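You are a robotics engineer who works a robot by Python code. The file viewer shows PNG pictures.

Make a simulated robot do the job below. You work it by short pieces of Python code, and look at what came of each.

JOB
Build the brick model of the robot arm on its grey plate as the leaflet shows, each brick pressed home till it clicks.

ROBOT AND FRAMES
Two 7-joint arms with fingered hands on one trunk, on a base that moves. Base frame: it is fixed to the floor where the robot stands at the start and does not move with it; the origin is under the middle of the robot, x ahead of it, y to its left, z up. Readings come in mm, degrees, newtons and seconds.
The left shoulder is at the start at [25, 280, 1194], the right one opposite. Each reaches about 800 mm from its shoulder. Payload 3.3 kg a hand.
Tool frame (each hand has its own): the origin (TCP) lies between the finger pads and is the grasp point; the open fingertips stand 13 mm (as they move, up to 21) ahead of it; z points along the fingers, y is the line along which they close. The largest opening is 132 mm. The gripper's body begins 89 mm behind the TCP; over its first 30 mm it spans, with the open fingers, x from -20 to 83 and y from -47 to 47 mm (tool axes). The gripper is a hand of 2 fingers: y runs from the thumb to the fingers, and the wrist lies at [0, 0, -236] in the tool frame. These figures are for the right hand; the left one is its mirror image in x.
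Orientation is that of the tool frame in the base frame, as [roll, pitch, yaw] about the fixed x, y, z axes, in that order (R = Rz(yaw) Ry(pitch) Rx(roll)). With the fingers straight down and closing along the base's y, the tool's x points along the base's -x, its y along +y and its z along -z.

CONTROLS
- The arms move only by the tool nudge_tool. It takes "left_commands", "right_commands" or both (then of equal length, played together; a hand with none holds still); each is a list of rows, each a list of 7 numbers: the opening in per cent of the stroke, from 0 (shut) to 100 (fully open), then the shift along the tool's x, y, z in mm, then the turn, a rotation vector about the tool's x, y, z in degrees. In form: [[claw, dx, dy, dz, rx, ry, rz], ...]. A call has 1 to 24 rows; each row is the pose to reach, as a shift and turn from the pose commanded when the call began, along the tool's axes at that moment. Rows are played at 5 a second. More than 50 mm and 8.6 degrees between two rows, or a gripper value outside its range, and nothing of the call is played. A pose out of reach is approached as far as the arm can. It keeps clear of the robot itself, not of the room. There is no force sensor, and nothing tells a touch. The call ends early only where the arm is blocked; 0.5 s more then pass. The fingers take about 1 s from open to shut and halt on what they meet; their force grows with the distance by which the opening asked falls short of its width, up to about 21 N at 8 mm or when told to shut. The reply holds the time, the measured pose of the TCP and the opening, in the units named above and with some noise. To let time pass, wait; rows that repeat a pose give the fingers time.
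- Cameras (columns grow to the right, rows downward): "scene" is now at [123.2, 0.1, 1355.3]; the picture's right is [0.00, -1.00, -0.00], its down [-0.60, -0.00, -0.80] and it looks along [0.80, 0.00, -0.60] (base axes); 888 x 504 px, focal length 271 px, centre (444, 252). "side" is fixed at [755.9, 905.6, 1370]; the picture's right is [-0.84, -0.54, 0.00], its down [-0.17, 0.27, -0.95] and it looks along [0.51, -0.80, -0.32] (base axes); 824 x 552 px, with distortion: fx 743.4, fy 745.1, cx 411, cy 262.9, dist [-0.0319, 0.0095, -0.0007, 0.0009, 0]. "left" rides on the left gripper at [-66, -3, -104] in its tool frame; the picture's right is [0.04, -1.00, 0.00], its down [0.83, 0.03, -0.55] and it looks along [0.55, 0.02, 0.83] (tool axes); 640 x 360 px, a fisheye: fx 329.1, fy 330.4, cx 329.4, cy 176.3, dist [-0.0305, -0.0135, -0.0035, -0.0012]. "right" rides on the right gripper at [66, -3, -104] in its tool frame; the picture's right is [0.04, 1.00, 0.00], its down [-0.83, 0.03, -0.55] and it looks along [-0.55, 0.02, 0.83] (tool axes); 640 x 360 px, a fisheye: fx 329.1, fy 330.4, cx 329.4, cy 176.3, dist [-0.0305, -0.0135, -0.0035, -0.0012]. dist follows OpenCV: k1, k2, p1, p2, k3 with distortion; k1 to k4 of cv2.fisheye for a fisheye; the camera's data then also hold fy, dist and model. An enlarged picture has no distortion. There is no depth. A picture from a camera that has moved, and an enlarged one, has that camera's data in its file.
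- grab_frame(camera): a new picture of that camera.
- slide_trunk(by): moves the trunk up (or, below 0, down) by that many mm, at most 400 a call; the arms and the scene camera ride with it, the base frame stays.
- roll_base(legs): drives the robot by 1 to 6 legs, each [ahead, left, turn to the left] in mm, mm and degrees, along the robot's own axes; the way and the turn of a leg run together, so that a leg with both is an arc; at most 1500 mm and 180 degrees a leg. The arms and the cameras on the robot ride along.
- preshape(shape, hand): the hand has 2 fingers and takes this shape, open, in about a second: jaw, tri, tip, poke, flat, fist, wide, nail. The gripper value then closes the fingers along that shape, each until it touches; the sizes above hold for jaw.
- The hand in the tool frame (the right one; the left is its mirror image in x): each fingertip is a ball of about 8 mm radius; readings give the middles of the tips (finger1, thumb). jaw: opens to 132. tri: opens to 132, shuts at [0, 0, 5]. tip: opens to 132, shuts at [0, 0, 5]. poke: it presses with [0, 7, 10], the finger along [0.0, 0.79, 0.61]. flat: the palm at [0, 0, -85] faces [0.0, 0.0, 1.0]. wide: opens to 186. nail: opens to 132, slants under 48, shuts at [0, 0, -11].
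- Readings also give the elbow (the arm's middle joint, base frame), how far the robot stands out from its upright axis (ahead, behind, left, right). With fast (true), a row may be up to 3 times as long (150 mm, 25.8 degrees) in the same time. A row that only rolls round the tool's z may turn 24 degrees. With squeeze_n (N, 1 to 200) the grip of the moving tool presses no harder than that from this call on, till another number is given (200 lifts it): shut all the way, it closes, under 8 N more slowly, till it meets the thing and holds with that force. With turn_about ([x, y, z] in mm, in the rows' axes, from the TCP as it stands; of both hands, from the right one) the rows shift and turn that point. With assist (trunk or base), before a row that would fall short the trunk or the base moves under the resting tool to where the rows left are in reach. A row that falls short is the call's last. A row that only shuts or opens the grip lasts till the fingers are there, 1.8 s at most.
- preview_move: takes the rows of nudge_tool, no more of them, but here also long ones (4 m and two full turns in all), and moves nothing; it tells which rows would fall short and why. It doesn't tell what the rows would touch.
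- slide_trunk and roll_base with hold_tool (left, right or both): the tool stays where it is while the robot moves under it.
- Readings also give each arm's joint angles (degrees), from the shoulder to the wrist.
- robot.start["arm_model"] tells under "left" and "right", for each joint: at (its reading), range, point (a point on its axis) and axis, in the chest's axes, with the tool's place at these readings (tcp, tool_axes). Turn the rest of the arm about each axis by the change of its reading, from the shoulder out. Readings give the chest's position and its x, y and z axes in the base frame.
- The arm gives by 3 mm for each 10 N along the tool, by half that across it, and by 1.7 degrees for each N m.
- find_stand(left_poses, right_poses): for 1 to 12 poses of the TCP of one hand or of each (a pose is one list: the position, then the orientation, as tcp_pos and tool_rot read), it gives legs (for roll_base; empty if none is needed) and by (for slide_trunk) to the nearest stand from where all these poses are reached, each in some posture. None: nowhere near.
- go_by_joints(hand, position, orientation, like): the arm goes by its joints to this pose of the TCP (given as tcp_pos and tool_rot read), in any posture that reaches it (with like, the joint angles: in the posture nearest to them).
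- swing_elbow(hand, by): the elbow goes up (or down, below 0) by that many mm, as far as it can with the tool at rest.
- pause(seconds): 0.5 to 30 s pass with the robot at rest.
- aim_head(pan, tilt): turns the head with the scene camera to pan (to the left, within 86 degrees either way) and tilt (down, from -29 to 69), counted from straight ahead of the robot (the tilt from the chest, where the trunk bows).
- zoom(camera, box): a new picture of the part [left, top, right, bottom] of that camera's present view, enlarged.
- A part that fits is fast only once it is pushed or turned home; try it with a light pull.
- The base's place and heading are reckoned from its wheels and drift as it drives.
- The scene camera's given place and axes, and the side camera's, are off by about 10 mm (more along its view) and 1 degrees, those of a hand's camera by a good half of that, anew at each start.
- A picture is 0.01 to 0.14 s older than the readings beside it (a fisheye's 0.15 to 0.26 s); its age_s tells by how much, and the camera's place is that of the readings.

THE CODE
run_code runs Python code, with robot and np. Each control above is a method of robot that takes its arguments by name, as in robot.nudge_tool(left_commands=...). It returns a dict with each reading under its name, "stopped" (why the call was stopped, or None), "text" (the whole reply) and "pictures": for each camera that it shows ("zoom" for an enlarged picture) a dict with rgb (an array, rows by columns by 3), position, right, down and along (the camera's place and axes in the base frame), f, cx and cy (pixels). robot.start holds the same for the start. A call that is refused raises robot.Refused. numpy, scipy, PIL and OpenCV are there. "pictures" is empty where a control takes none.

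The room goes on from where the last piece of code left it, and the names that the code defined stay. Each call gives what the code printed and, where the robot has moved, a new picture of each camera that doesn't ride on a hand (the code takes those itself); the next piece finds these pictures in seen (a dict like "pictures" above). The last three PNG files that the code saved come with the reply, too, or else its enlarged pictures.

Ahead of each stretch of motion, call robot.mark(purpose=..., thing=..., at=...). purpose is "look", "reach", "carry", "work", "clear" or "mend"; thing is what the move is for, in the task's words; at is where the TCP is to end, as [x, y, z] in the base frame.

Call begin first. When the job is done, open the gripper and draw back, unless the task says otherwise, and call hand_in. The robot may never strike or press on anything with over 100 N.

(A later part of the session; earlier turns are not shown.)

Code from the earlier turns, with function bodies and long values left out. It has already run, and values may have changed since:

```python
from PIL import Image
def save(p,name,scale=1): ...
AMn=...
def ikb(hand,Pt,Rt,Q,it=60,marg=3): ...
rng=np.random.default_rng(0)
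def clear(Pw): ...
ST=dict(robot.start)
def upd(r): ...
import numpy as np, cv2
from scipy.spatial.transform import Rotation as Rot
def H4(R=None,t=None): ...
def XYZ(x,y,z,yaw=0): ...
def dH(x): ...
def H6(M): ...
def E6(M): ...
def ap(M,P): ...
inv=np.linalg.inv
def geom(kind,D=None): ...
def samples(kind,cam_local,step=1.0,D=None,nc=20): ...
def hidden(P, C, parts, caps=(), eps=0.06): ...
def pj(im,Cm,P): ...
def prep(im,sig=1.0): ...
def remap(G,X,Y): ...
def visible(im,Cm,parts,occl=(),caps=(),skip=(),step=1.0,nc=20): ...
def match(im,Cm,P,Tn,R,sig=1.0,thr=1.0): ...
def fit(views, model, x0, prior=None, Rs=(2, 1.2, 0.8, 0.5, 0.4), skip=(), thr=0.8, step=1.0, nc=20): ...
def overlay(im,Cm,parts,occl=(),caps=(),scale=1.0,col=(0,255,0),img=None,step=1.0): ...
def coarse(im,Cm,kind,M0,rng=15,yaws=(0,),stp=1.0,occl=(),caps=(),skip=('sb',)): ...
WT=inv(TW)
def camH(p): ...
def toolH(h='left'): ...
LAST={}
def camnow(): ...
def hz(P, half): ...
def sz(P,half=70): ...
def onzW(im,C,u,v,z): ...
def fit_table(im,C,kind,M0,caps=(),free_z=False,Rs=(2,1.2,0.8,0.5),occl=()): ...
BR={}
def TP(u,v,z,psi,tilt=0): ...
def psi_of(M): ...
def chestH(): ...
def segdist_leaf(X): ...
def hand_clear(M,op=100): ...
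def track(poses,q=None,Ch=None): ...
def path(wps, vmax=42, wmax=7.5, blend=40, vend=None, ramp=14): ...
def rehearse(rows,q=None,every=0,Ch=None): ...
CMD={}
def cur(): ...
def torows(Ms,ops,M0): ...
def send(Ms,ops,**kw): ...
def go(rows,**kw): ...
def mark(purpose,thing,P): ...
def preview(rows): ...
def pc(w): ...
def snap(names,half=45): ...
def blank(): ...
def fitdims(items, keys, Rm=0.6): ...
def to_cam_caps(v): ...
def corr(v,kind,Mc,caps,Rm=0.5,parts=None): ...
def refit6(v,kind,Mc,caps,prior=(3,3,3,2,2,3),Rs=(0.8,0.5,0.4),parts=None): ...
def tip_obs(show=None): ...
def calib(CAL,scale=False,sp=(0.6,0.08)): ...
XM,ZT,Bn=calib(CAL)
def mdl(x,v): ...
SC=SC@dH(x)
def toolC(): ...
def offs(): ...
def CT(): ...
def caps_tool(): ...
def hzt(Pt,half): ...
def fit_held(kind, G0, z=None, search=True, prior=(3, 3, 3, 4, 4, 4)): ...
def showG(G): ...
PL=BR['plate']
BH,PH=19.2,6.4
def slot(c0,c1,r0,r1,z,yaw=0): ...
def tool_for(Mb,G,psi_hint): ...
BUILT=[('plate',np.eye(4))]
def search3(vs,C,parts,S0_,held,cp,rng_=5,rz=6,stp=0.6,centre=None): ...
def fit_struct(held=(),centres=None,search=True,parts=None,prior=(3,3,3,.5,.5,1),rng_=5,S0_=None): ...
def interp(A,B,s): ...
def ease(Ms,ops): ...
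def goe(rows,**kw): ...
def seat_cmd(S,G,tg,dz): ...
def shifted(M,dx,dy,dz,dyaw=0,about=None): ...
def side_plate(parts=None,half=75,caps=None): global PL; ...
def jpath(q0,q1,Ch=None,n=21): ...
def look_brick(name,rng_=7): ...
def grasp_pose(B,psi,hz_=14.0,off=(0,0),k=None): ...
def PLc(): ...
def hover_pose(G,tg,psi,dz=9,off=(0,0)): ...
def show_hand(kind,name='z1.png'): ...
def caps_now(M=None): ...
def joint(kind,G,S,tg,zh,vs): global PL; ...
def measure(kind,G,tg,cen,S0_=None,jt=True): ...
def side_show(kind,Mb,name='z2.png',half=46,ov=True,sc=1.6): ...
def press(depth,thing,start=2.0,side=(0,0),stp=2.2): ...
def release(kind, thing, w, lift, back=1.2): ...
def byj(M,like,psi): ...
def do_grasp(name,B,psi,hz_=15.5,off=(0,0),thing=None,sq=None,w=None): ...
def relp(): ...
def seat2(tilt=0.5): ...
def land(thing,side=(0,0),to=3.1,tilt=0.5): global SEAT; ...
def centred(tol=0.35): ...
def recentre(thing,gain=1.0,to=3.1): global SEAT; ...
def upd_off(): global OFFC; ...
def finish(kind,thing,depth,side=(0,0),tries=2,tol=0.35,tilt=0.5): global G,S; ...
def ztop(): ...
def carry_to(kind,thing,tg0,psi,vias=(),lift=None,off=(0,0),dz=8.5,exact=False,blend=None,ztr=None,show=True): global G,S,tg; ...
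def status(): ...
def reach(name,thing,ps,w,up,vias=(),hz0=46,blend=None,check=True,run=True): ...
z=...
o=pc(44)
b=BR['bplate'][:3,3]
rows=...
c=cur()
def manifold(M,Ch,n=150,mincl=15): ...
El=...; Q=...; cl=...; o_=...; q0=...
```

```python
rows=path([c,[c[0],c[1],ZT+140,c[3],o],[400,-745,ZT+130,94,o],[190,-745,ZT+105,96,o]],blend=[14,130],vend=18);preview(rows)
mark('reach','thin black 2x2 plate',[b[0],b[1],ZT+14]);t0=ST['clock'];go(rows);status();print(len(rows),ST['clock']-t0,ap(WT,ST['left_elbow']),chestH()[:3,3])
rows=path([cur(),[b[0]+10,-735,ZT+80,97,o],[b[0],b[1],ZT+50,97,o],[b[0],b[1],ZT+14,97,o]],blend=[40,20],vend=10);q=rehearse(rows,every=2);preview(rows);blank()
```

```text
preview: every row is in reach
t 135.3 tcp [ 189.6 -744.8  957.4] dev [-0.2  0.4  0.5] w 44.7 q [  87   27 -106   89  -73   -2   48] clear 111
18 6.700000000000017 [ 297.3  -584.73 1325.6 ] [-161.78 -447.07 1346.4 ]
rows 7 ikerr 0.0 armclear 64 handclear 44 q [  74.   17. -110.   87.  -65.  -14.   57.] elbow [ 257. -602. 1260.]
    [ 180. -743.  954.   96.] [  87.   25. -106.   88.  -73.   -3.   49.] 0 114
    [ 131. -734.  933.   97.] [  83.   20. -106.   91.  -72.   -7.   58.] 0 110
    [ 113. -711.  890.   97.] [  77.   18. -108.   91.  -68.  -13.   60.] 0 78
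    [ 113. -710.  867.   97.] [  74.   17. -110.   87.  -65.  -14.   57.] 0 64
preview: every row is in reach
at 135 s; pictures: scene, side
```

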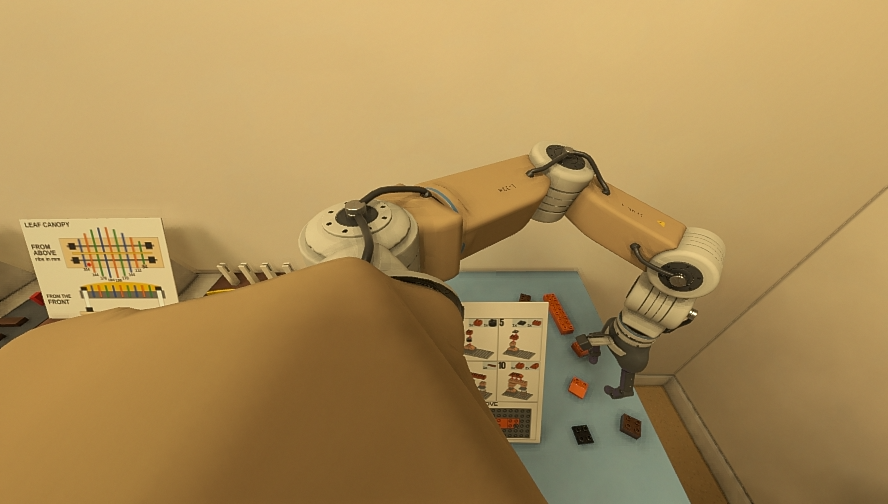

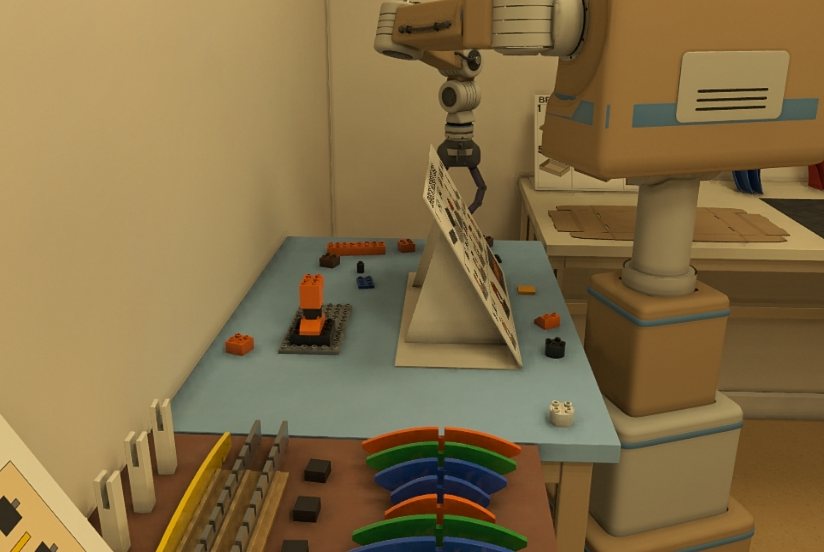

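```python
o=pc(44)
rows=path([cur(),[b[0]+10,-732,ZT+78,97,o],[b[0],b[1],ZT+55,97,o],[b[0],b[1],ZT+36,97,o]],blend=[40,15],vend=10)
goe(rows);status();B=look_brick('bplate');print(ST['left_fingertips'])
```

```text
t 137.2 tcp [ 112.9 -710.2  889. ] dev [-0.3  0.1 -0.1] w 44.7 q [  79   19 -109   93  -68  -12   61] clear 80
bplate inl 0.85 382 by cmd [ 111.3  -709.69  851.11   -0.3    -0.1     6.89] stored [ 113.  -710.5  852.9    7.2]
[[0.0, 29.7, 4.6], [0.6, -30.8, 3.7]]
at 137 s; pictures: scene, side, z1.png
```

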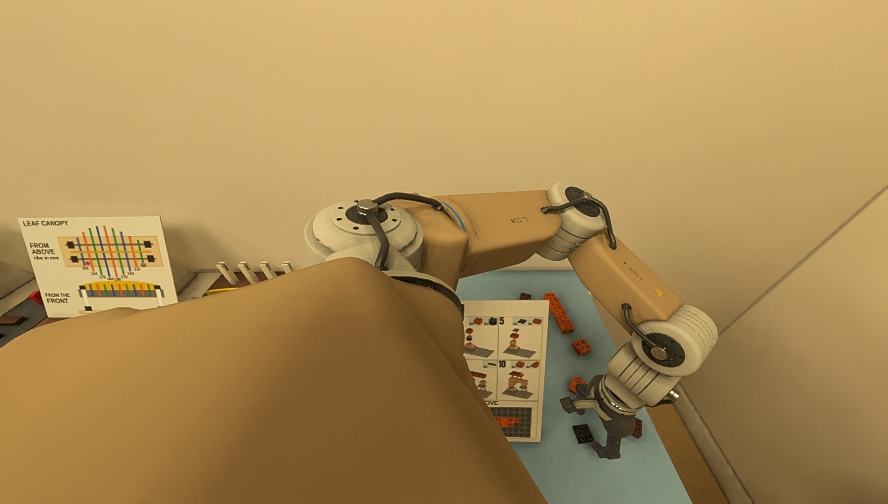

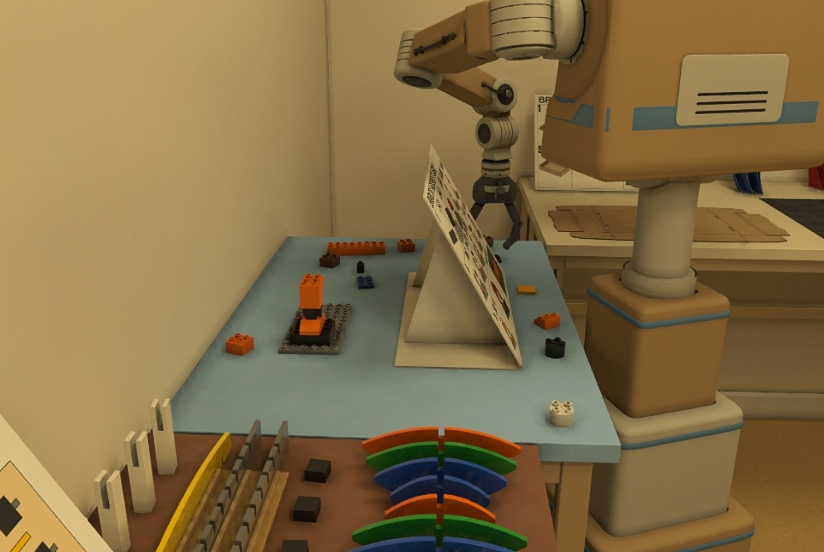

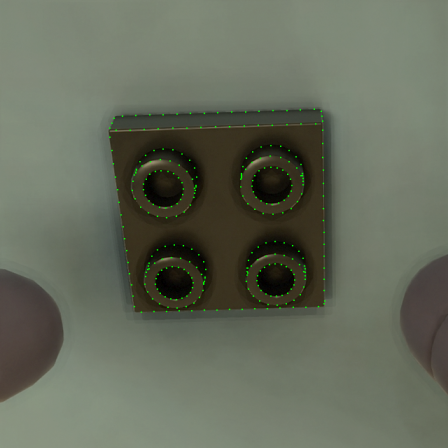

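```python
G=do_grasp('bplate',B,97,hz_=8.6,off=(0,1.2),thing='thin black 2x2 plate',sq=10);print(ST['left_fingertips']);Image.open('z1.png').save('z3.png')
c=cur();mark('carry','thin black 2x2 plate',[428,-297,ZT+125])
goe(path([c,[c[0],c[1],c[2]+16,c[3],0]],vmax=8,ramp=8,vend=8));status();camnow();print(ST['left_fingertips'])
G,info,z=fit_held('p2x2',G);print(showG(G),info['inl'])
save(cv2.resize(overlay(z,CT(),[('p2x2',G)],caps=caps_tool(),step=2),(448,448),interpolation=cv2.INTER_AREA),'z1.png')
zz=robot.zoom(camera='scene',box=[550,400,640,460])['pictures']['zoom'];save(zz['rgb'][:,150:750],'z2.png')
```

```text
t 139.6 tcp [ 110.3 -708.6  866. ] dev [ 0.   0.8 -1.3] w 25.8 q [  76   18 -110   90  -65  -14   59] clear 65
held pos [ 1.3  -0.07 14.23] tilt [0.03 0.52 0.03] 0.84 328
[[-0.9, 19.8, 5.1], [-0.4, -20.5, 4.7]]
t 141.1 tcp [ 111.4 -708.3  879.9] dev [-0.1 -0.3  0.8] w 0.0 q [  77   18 -109   93  -67  -13   61] clear 74
[[-0.3, 7.2, 4.9], [0.1, -6.9, 5.2]]
pos [-2.61 -3.77 14.64] tilt [ 0.89 -2.38 -2.51] 0.37
at 141 s; pictures: scene, side, z3.png, z1.png, z2.png
```

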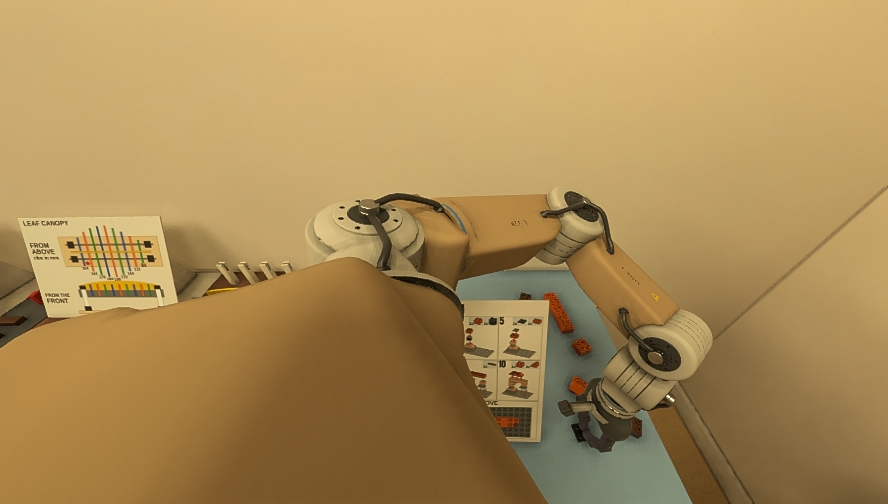

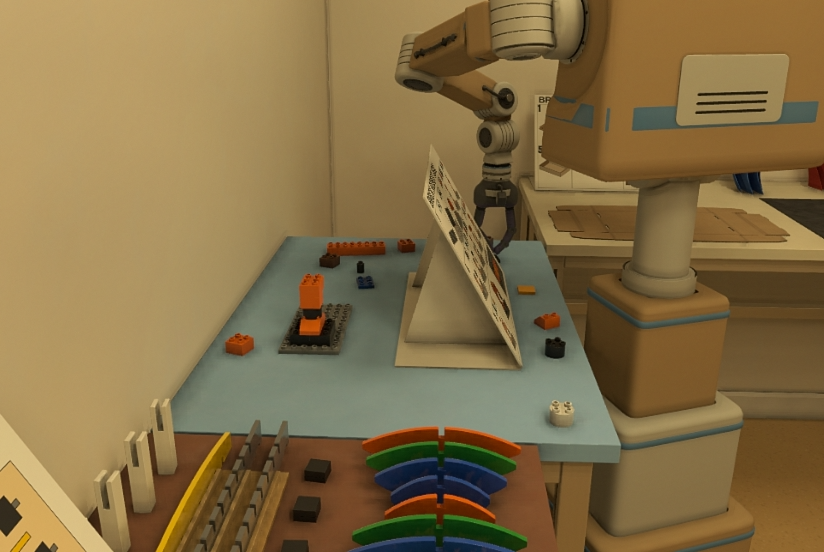

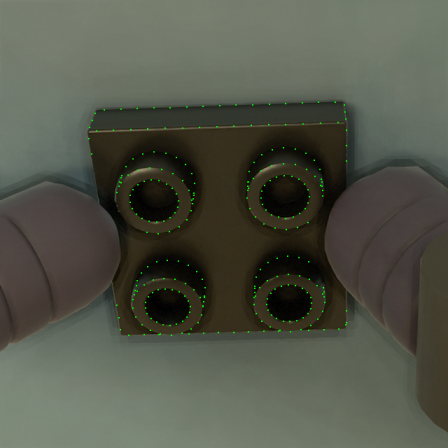

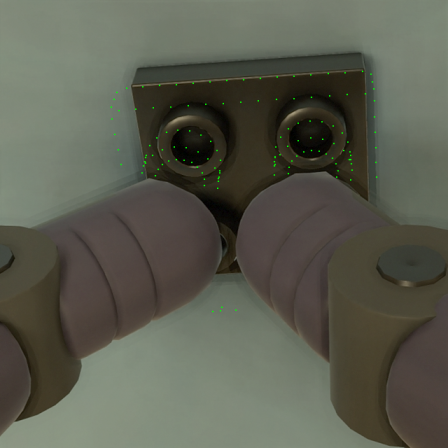

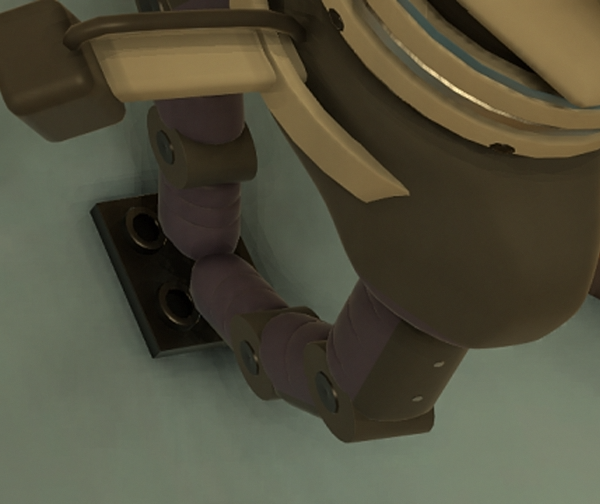

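```python
c=cur();mark('mend','thin black 2x2 plate',[c[0],c[1],ZT+52])
go(path([c,[c[0],c[1],ZT+54,c[3],pc(30)]],ramp=14),squeeze_n=200)
r=upd(robot.preshape(shape='nail',hand='left'));CMD['op']=100;print(ST['left_grip_width'],ST['left_fingertips'],ST['left_shape']);status()
c=cur();o=pc(42);goe(np.array([[c[0],c[1],ZT+54,c[3],o,0],[c[0],c[1],ZT+44,c[3],o,0],[c[0],c[1],ZT+36,c[3],o,0]]));status();print(ST['left_fingertips'])
B=look_brick('bplate')
z=sz([100,-710,ZT+40],60);Tl=toolC();img=(255*(z['rgb']/255.)**0.6).astype(np.uint8)
for y in range(-60,61,10):
    for zz in range(-60,21,10): u,v=pj(z,SC,ap(Tl,[[0,y,zz]]))[0];cv2.circle(img,(int(u),int(v)),1,(0,255,0) if y and zz else (255,0,0),-1)
save(img[50:450,200:700],'z2.png',1.8);save(hz(ap(Tl,[0,0,0]),50),'z3.png')
```

```text
122.1 [[-0.1, 71.8, 5.6], [-0.5, -72.2, 5.3]] nail
t 142.9 tcp [ 112.  -708.1  906.4] dev [-0.2 -0.9  0.5] w 122.1 q [  80   19 -107   97  -71  -12   64] clear 91
t 146.3 tcp [ 110.9 -708.6  890. ] dev [ 0.2  0.3 -1.1] w 40.4 q [  78   19 -108   94  -69  -13   62] clear 79
[[0.4, 28.8, -11.2], [0.3, -29.6, -11.4]]
bplate inl 0.87 381 by cmd [ 115.14 -708.38  850.03   -0.43   -0.1     8.93] stored [ 113.  -710.5  852.9    7.2]
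at 146 s; pictures: scene, side, z1.png, z2.png, z3.png
```

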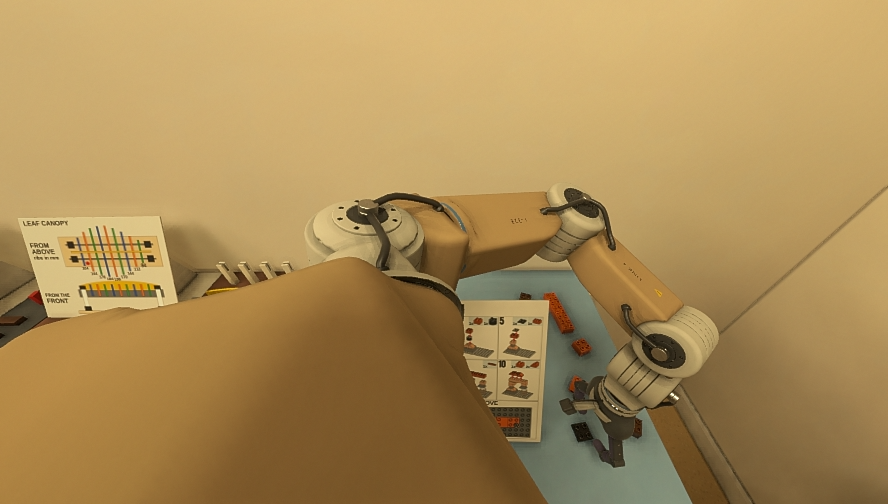

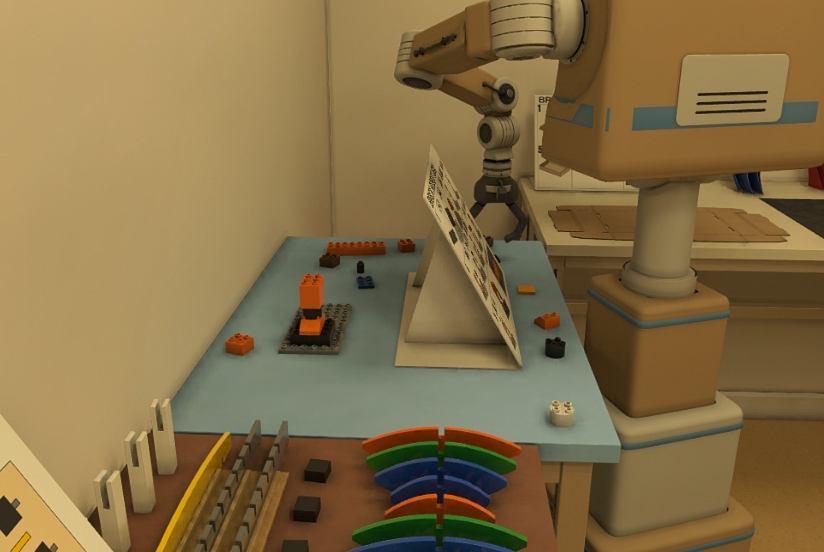

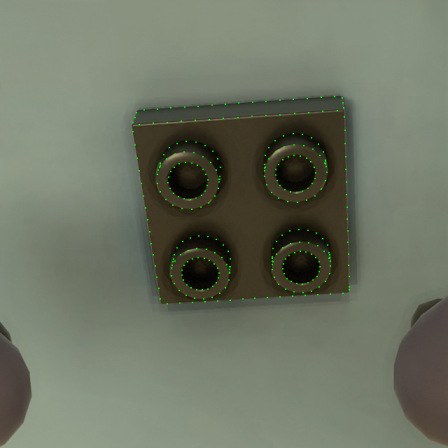

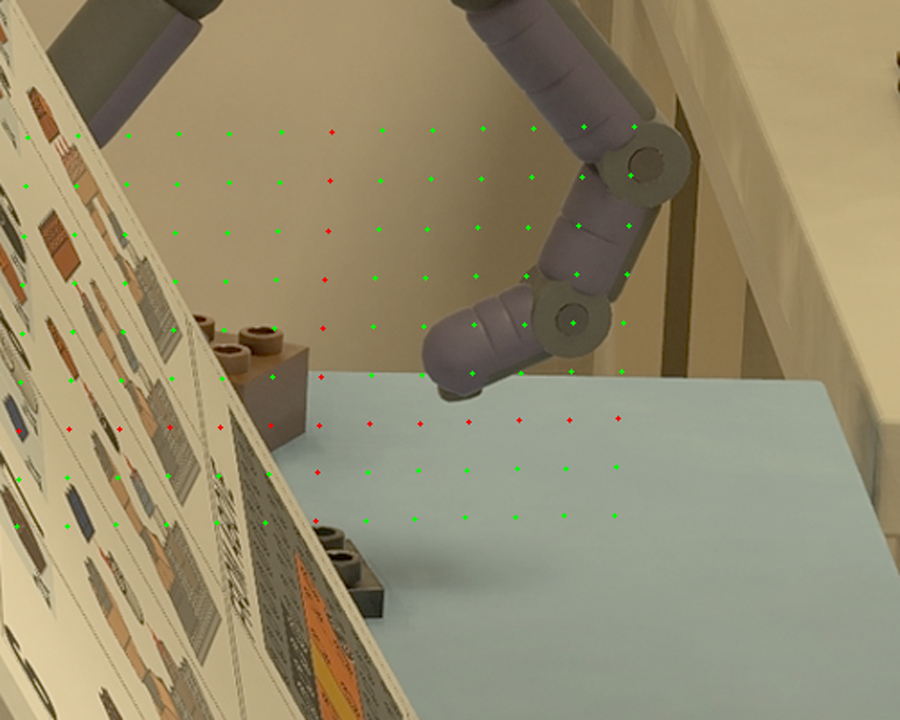

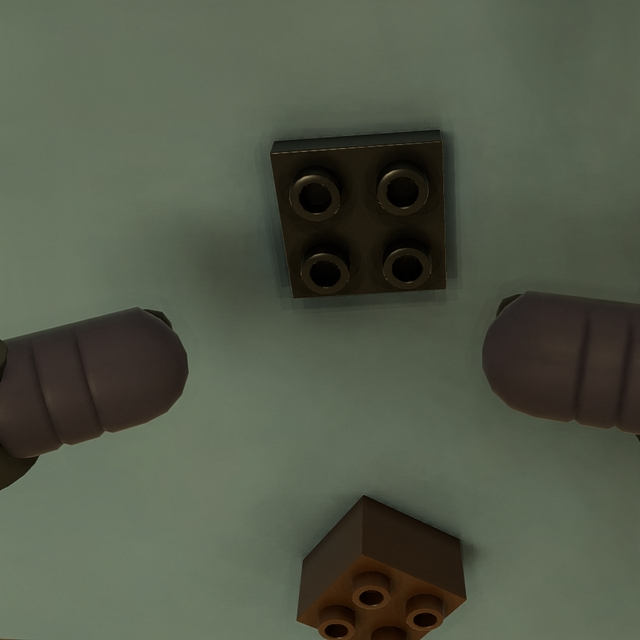

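```python
def caps_now(M=None):
    M=toolC() if M is None else M;out=[];nail=ST['left_shape']=='nail'
    for t in ST['left_fingertips']:
        t=np.array(t,float);s=1 if t[1]>np.mean(ST['left_fingertips'],0)[1] else -1;a=abs(t[1])
        k1=np.array([0,s*(a*0.75+16),t[2]-16]);k2=np.array([0,s*(a*0.42+30),-47])
        if nail and t[2]<-3: k1=np.array([0,s*(a+21),t[2]-10]);k2=np.array([0,s*(a*0.6+45),-53]);out.append((ap(M,t+[0,-s*2,5]),ap(M,t+[0,-s*2,5.1]),7))
        out+=[(ap(M,t),ap(M,k1),10),(ap(M,k1),ap(M,k2),14.5),(ap(M,k2),ap(M,[0,s*28,-90]),17)]
    return out
BR['bplate']=XYZ(115,-708.5,ZT,8.9)
G=do_grasp('bplate',B,98.9,hz_=-7.8,off=(0,1.2),thing='thin black 2x2 plate',sq=5);print(ST['left_fingertips']);Image.open('z1.png').save('z3.png')
```

```text
t 148.3 tcp [ 114.9 -707.2  847.5] dev [-0.   0.1 -0.3] w 29.6 q [  73   18 -111   87  -62  -15   58] clear 50
held pos [ 1.88 -0.05 -4.12] tilt [0.01 0.32 0.07] 0.84 340
[[0.0, 21.8, -9.4], [-0.3, -23.4, -11.1]]
at 148 s; pictures: scene, side, z1.png, z3.png
```

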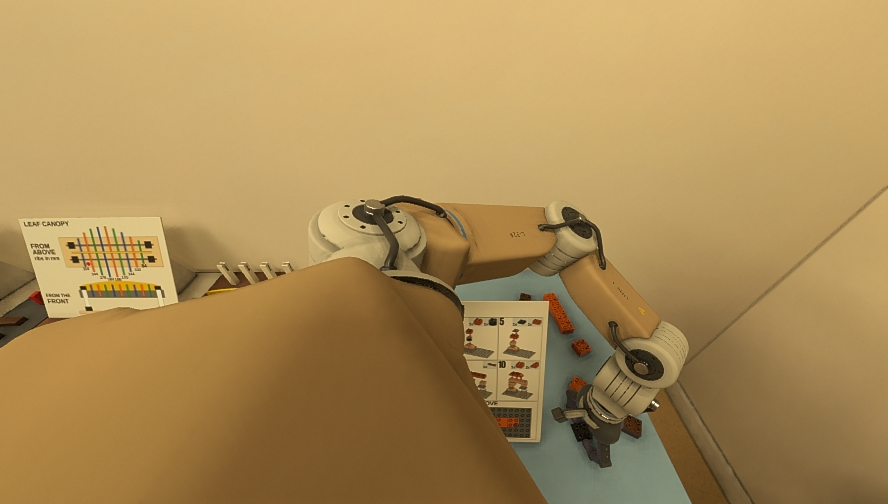

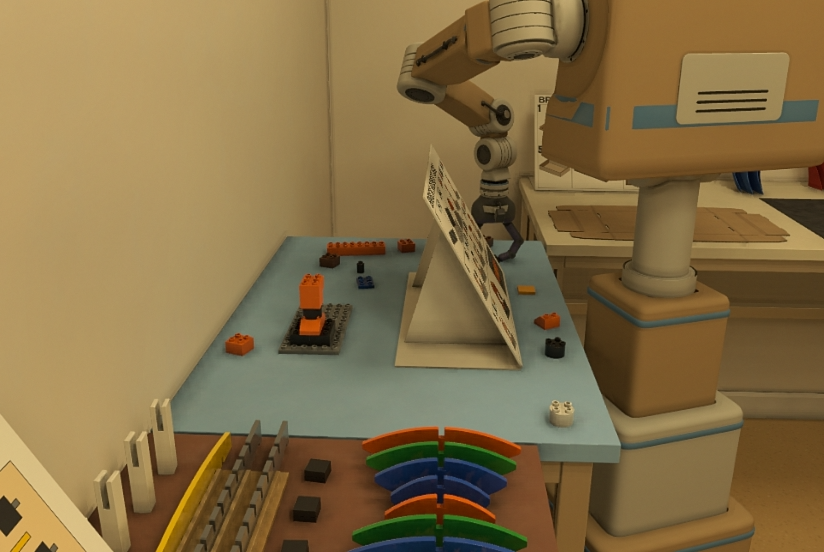

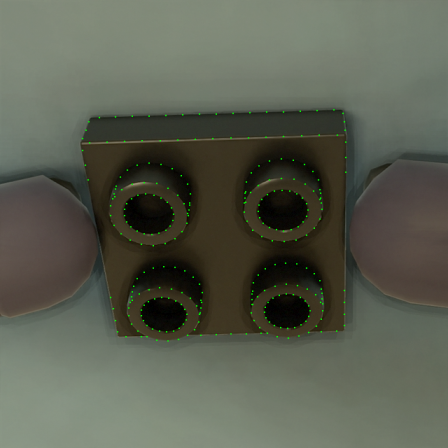

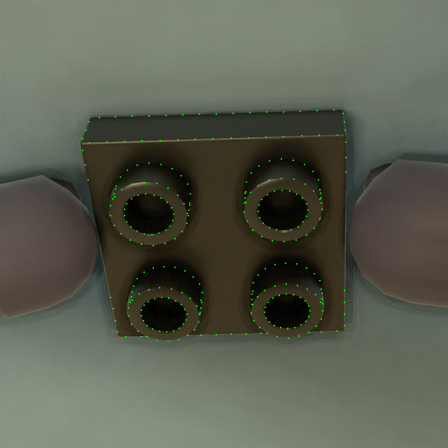

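```python
c=cur();mark('carry','thin black 2x2 plate',[428,-297,ZT+105])
goe(path([c,[c[0],c[1],c[2]+16,c[3],0]],vmax=8,ramp=8,vend=8));status();camnow();print(ST['left_fingertips'])
G,info,z=fit_held('p2x2',G);print(showG(G),info['inl'])
save(cv2.resize(overlay(z,CT(),[('p2x2',G)],caps=caps_tool(),step=2),(448,448),interpolation=cv2.INTER_AREA),'z1.png')
z=sz([100,-710,ZT+20],60);save((255*(z['rgb'][150:400,330:600]/255.)**0.6).astype(np.uint8),'z2.png',2.5)
```

```text
t 149.7 tcp [ 114.1 -707.8  863.2] dev [0.4 1.  0. ] w 25.0 q [  75   18 -110   90  -64  -15   60] clear 59
[[-0.4, 19.1, -11.6], [-0.3, -21.4, -10.6]]
pos [ 1.77 -1.69 -0.42] tilt [-0.43  0.39 -0.3 ] 0.79
at 150 s; pictures: scene, side, z1.png, z2.png
```

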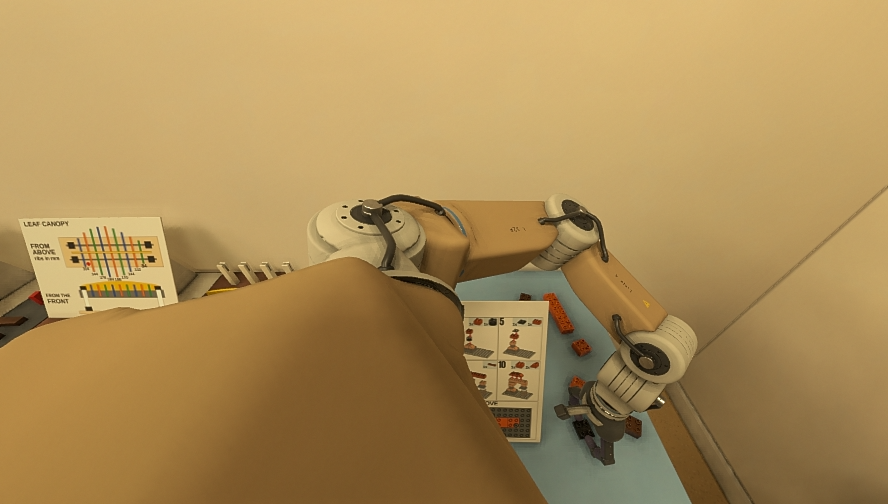

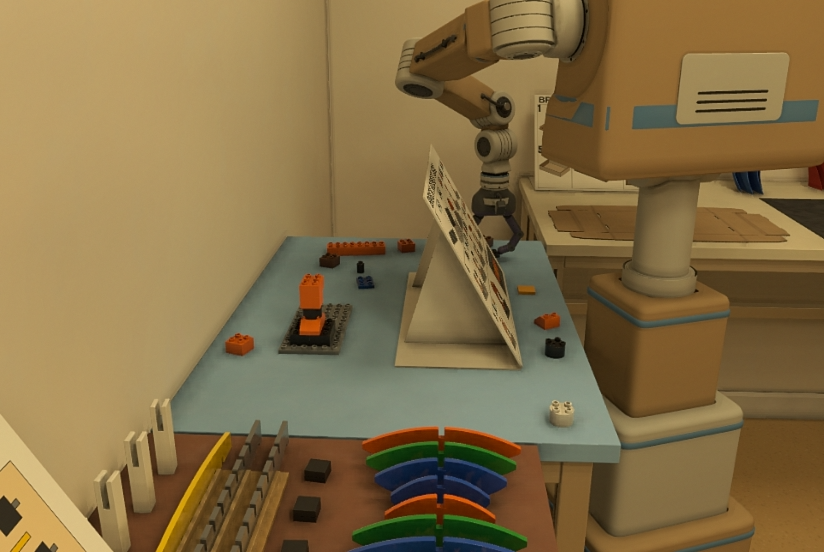

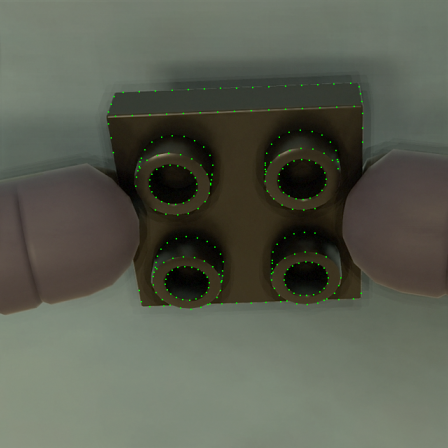

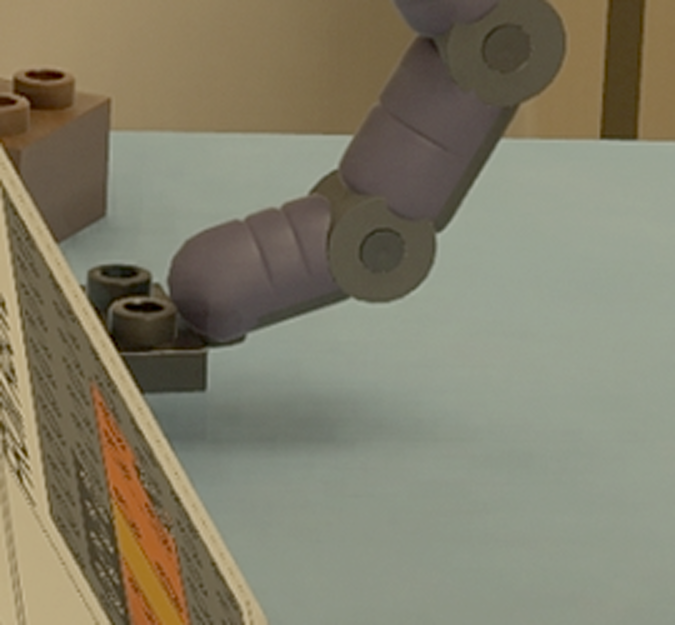

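```python
r=upd(robot.pause(seconds=1.0));status();camnow();print(ST['left_fingertips'])
G,info,z=fit_held('p2x2',G);print(showG(G),info['inl']);blank()
```

```text
t 150.7 tcp [ 113.9 -707.8  863.2] dev [0.4 1.1 0. ] w 25.0 q [  75   18 -110   90  -64  -15   60] clear 60
[[-0.4, 19.1, -11.6], [-0.3, -21.4, -10.6]]
pos [ 1.81 -1.69 -0.39] tilt [-0.44  0.43 -0.3 ] 0.8
at 151 s; pictures: scene, side
```

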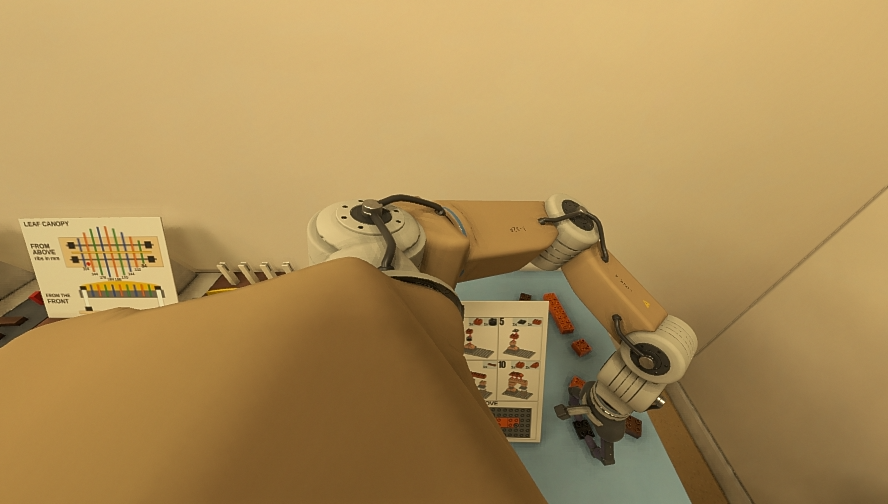

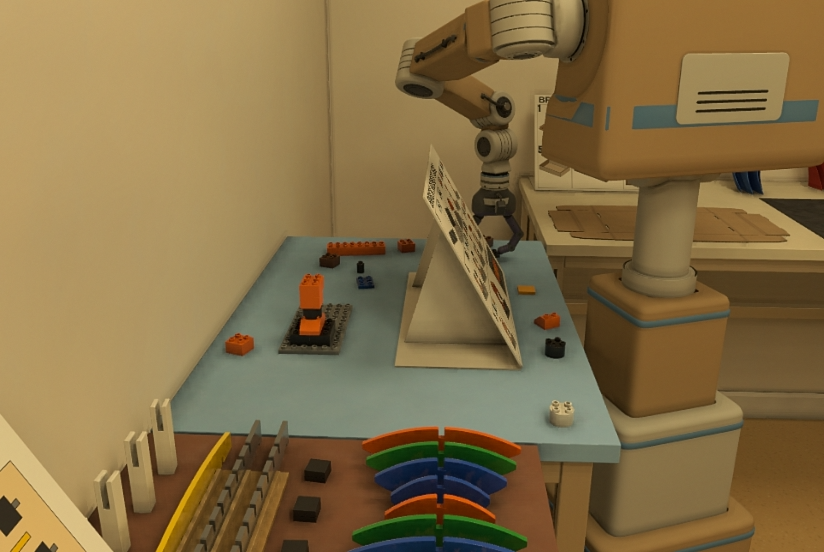

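```python
z=side_plate(caps=())
cen=[([45,0,85],50),([-10,0,8],60)]
tg0=slot(3,4,2,3,PH+5*BH);hv,tg=hover_pose(G,tg0,90,dz=9);c=cur()
rows=path([c,[c[0]+5,-735,ZT+55,c[3],0],[405,-745,ZT+85,94,0],[hv[0],-400,ZT+135,91,0],[hv[0],hv[1],ZT+137,hv[3],0],hv],blend=[25,130,60,14],vend=7);rehearse(rows);preview(rows)
mark('carry','thin black 2x2 plate',hv);goe(rows);status();G,S=measure('p2x2',G,tg,cen);show_hand('p2x2');z=side_show('p2x2',inv(S)@G)
```

```text
plate moved [ 0.   -0.02  0.06] inl 0.82 now [ 428.26 -330.25  852.9     0.      0.     90.63]
rows 22 ikerr 0.0 armclear 69 handclear 36 q [  97.  124. -111.  107.  -77.   -8.  -36.] elbow [ 302. -150. 1317.]
preview: every row is in reach
t 157.1 tcp [ 426.  -297.2  962.4] dev [-0.5  0.6 -0.1] w 24.6 q [  78  121 -105  110  -64   -3  -32] clear 134
held pos [ 1.88 -1.97 -0.53] tilt [-0.42  0.53 -0.28] 0.82 298 | struct 0.85 2863 by cmd [ 426.93 -332.79  851.98    0.39    0.16   90.43] hand-only rel [ 0.94 -1.15  8.56]
  JOINT rel (plate axes) xyz [ 0.88 -1.13  8.47] tilt/yaw [0.03 0.43 0.17] inl 0.82 dPL [ 0.16 -0.19 -0.18  0.03]
at 157 s; pictures: scene, side, z1.png, z2.png
```

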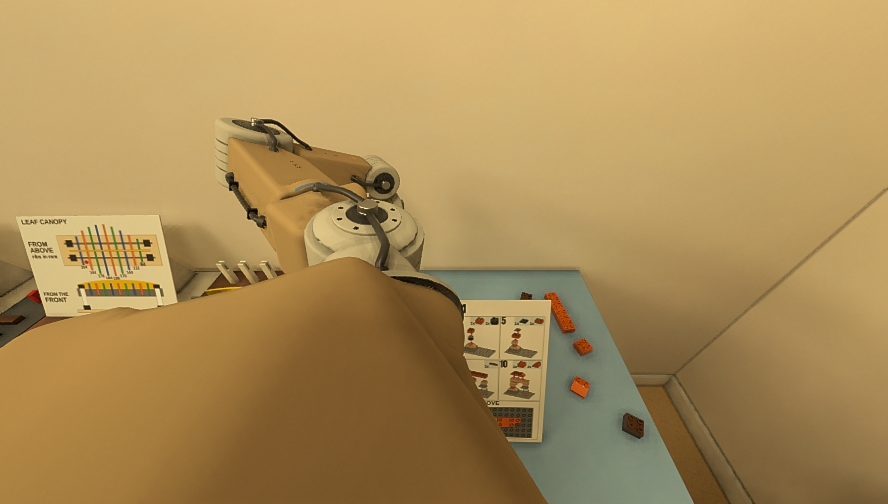

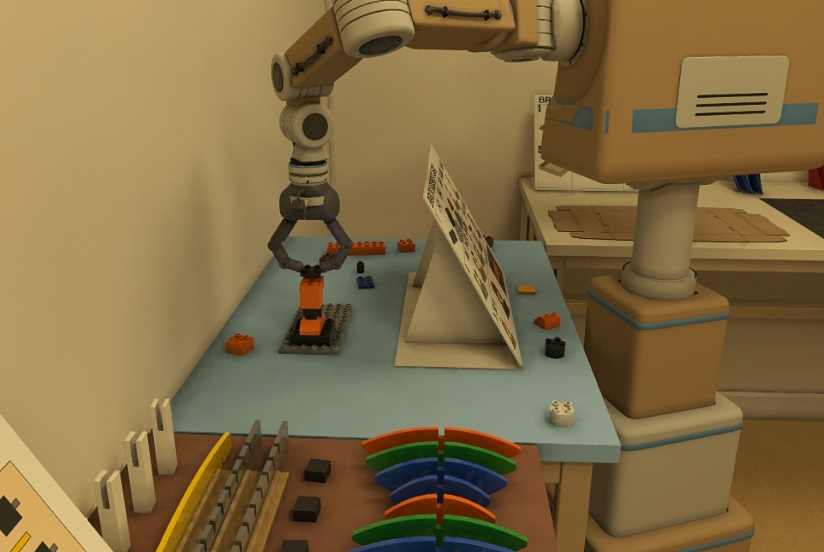

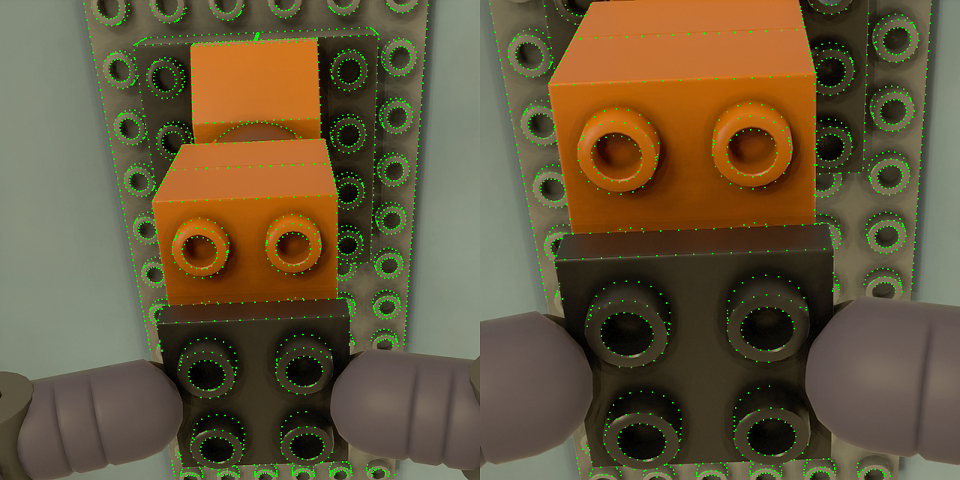

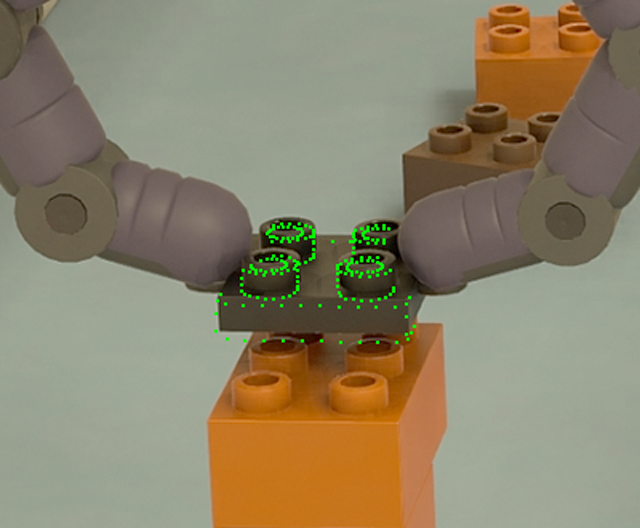

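```python
SEAT=seat2(0.5);Ms=[shifted(SEAT,0,0,7.2),shifted(SEAT,0,0,6.2)]
mark('carry','thin black 2x2 plate',SEAT[:3,3]);send(*ease(Ms,[0,0]));status();G,S=measure('p2x2',G,tg,cen);z=side_show('p2x2',inv(S)@G)
```

```text
t 158.2 tcp [ 425.5 -299.1  959. ] dev [ 0.5 -0.1  1.1] w 24.4 q [  78  121 -106  110  -64   -3  -32] clear 134
held pos [ 1.91 -1.97 -0.49] tilt [-0.41  0.56 -0.28] 0.81 298 | struct 0.85 2830 by cmd [ 428.   -331.63  851.98    0.33    0.01   90.76] hand-only rel [-0.85  0.82  6.17]
  JOINT rel (plate axes) xyz [-0.4   0.71  6.74] tilt/yaw [ 0.03 -0.16 -0.34] inl 0.84 dPL [-0.02  0.16 -0.    0.1 ]
at 158 s; pictures: scene, side, z2.png
```

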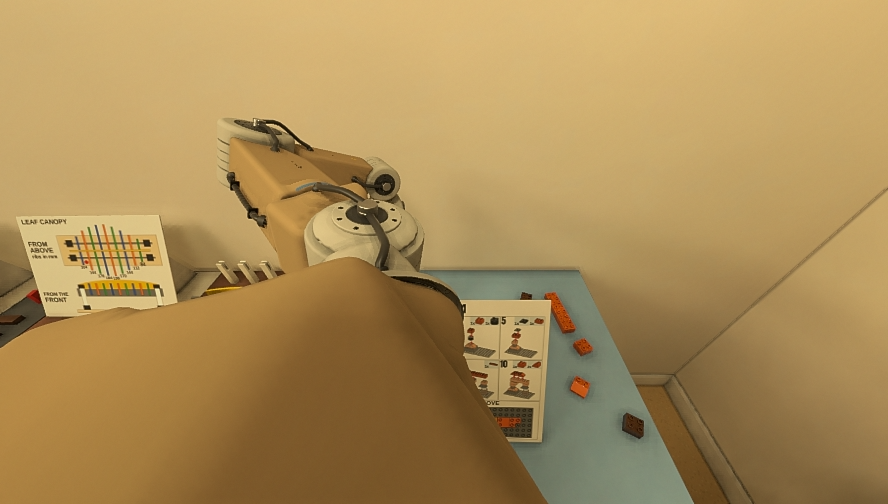

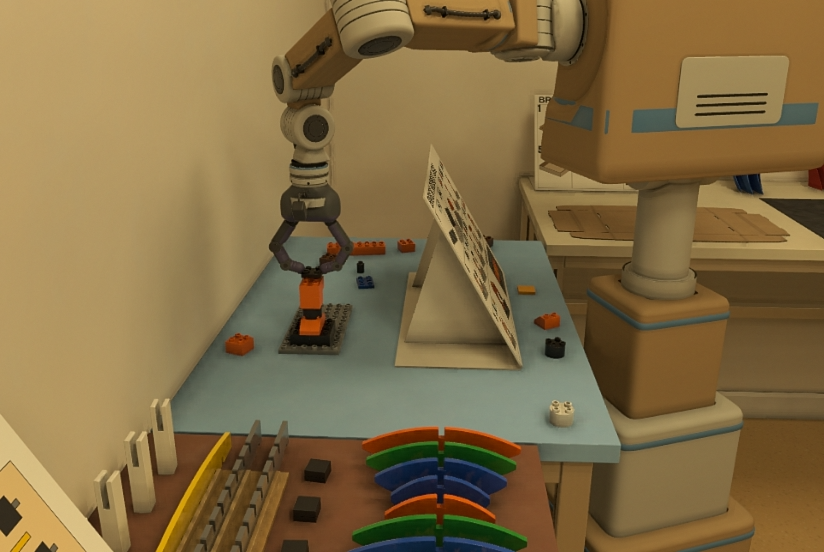

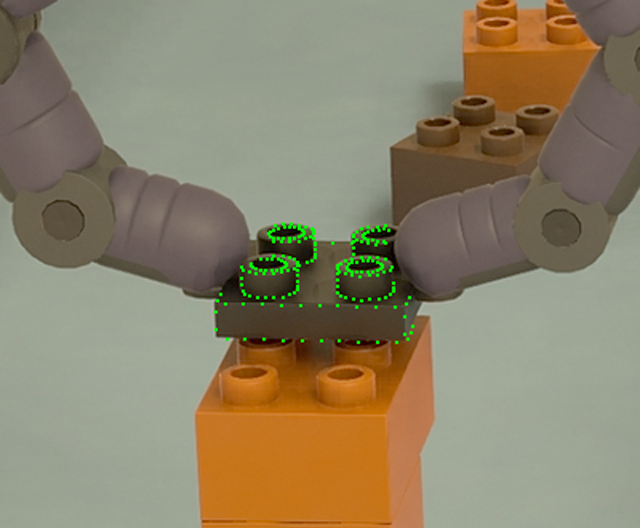

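```python
def joint(kind,G,S,tg,zh,vs):
    global PL
    zsd=sz(ap(PL@tg,[0,0,0]),60);C=CT();cp=caps_tool();cS=H4(None,tg[:3,3]);cG=H4(None,[0,0,geom(kind)['h']*.7]);PL0=PL.copy();one=[(kind,np.eye(4))]
    los=G[:3,3]-C[:3,3];los/=np.linalg.norm(los)
    def un(x): return S@cS@dH(x[:6])@inv(cS),G@cG@dH(x[6:12])@inv(cG),H4(None,[x[12],x[13],x[15]])@PL0@XYZ(0,0,0,x[14])
    cw=[(ap(PL0@inv(S),a),ap(PL0@inv(S),b_),r) for a,b_,r in cp];oS=[(k,S@m) for k,m in BUILT];oW=[(k,PL0@m) for k,m in BUILT]
    def mdl(x,v):
        S1,G1,P1=un(x);r=v['role'];G2=H4(None,los*x[16])@G1
        if r=='hs': return C,S1,BUILT,[(kind,G1)],cp
        if r=='hg': return C,G1,one,oS,cp
        if r=='ss': return SC,P1,BUILT,[(kind,P1@inv(S1)@G2)],cw
        return SC,P1@inv(S1)@G2,one,oW,cw
    prep(zsd);views=[dict(v,role='hs') for v in vs]+[dict(zh,role='hg'),dict(zsd,role='ss'),dict(zsd,role='sg')]
    x,info=fit(views,mdl,np.zeros(17),prior=np.array([1,1,1,.4,.4,.4,1,1,1,1,1,1,3,3,1,.3,0.8]),Rs=(1.6,1.0,0.6,0.4,0.3),nc=16,step=1.2)
    S1,G1,P1=un(x);G1=H4(None,los*x[16])@G1;PL=H4(None,[0,0,-x[15]])@P1;LAST['zsd']=zsd;LAST['P1']=P1
    d=inv(S1)@G1;print('  JOINT rel xyz',d[:3,3]-tg[:3,3],'tilt/yaw',np.degrees(Rot.from_matrix(d[:3,:3]@tg[:3,:3].T).as_rotvec()),'inl',info['inl'],'dPL',x[12:16],'los %.2f'%x[16]);return G1,S1
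def side_show(kind,Mb,name='z2.png',half=46,ov=True,sc=1.6):
    P1=LAST['P1'];z=sz(ap(P1@Mb,[0,0,8]),half);cp=[(ap(P1@inv(S),a),ap(P1@inv(S),b_),r) for a,b_,r in caps_tool()]
    img=(255*(z['rgb']/255.)**0.6).astype(np.uint8)
    if ov: img=overlay(z,SC,[(kind,P1@Mb)]+[(k,P1@m) for k,m in BUILT[-1:]],[(k,P1@m) for k,m in BUILT[:-1]],caps=cp,step=3,img=img,nc=10) if False else overlay(z,SC,[(kind,P1@Mb)],[(k,P1@m) for k,m in BUILT],caps=cp,step=3,img=img)
    save(img[130:420,230:590],name,sc);return z
G,S=measure('p2x2',G,tg,cen);z=side_show('p2x2',inv(S)@G,name='z1.png')
land('thin black 2x2 plate');G,S=measure('p2x2',G,tg,cen);z=side_show('p2x2',tg)
```

```text
held pos [ 1.95 -1.94 -0.37] tilt [-0.4   0.54 -0.27] 0.82 298 | struct 0.85 2835 by cmd [ 428.   -331.64  851.97    0.34    0.04   90.75] hand-only rel [-0.92  0.86  6.07]
  JOINT rel xyz [-0.18  0.74  7.  ] tilt/yaw [ 0.07  0.15 -0.32] inl 0.84 dPL [-0.05  0.22 -0.    0.05] los -1.01
t 159.7 tcp [ 426.  -297.1  956.6] dev [-1.3  0.1 -0.4] w 24.8 q [  78  121 -107  110  -63   -3  -32] clear 134
held pos [ 1.96 -1.95 -0.42] tilt [-0.47  0.61 -0.25] 0.81 299 | struct 0.87 3044 by cmd [ 428.15 -332.02  850.97    0.22    0.     90.65] hand-only rel [-0.31  0.12  3.19]
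  JOINT rel xyz [0.14 0.05 3.8 ] tilt/yaw [0.26 0.23 0.03] inl 0.86 dPL [-0.32 -0.3   0.11  0.01] los -0.67
at 160 s; pictures: scene, side, z1.png, z2.png
```

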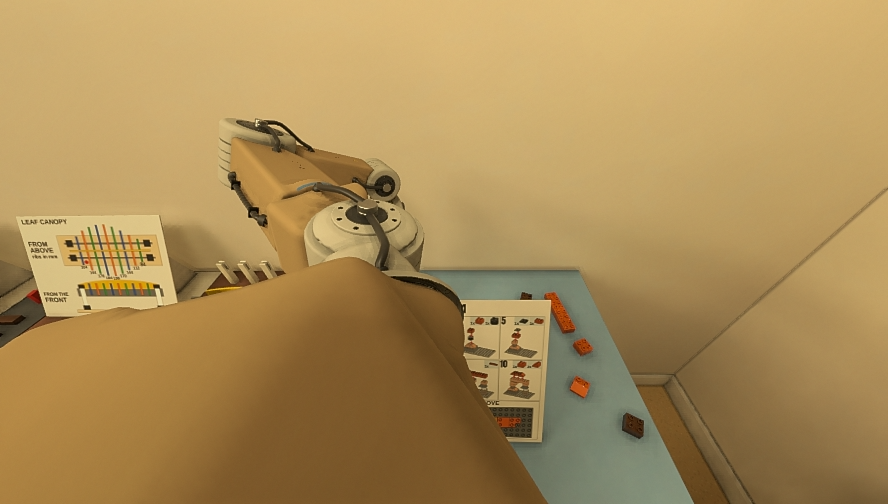

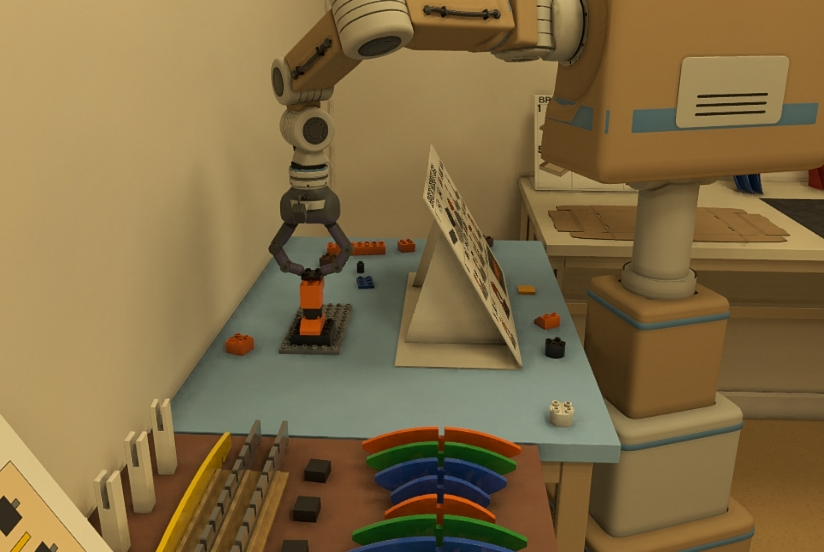

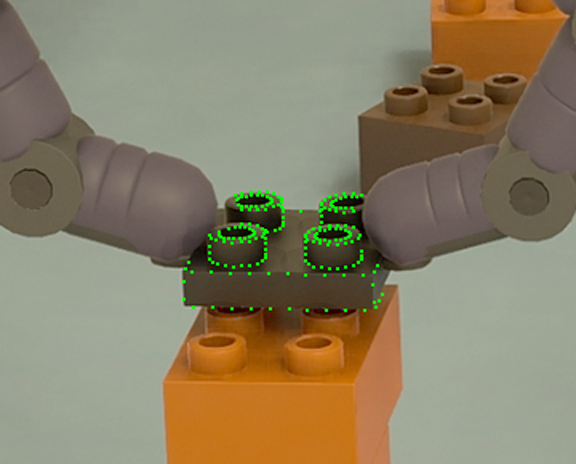

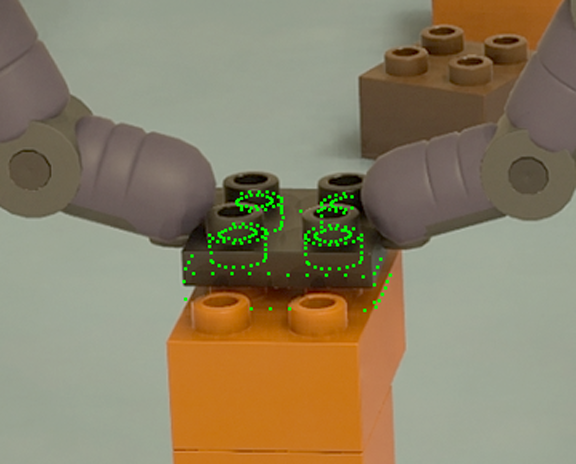

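```python
def press(depth,thing,start=2.0,side=(0,0),stp=2.2,**kw):
    ds=np.linspace(start,-depth,int(np.ceil((start+depth)/stp))+1)
    Ms=[shifted(SEAT,side[0]*s,side[1]*s,d) for s,d in zip(np.linspace(0,1,len(ds)),ds)]
    mark('work',thing,Ms[-1][:3,3]);send(*ease(Ms,[CMD['op']]*len(Ms)),**kw);status()
press(6,'thin black 2x2 plate',squeeze_n=14);print(ST['left_fingertips']);G,S=measure('p2x2',G,tg,cen);z=side_show('p2x2',tg)
```

```text
t 161.4 tcp [ 426.1 -297.8  952.5] dev [-0.6 -0.  -5.5] w 26.6 q [  79  120 -108  109  -61   -3  -32] clear 134
[[-0.1, 20.2, -12.9], [-0.5, -20.5, -12.9]]
held pos [ 1.86 -1.16 -1.93] tilt [-0.41  0.3  -0.21] 0.83 307 | struct 0.89 3113 by cmd [ 427.15 -331.56  847.14    0.37   -0.16   90.71] hand-only rel [-0.39  0.12 -0.66]
  JOINT rel xyz [0.27 0.04 0.21] tilt/yaw [-0.01 -0.09 -0.03] inl 0.87 dPL [-0.03 -0.33  0.06  0.02] los -0.78
at 161 s; pictures: scene, side, z2.png
```

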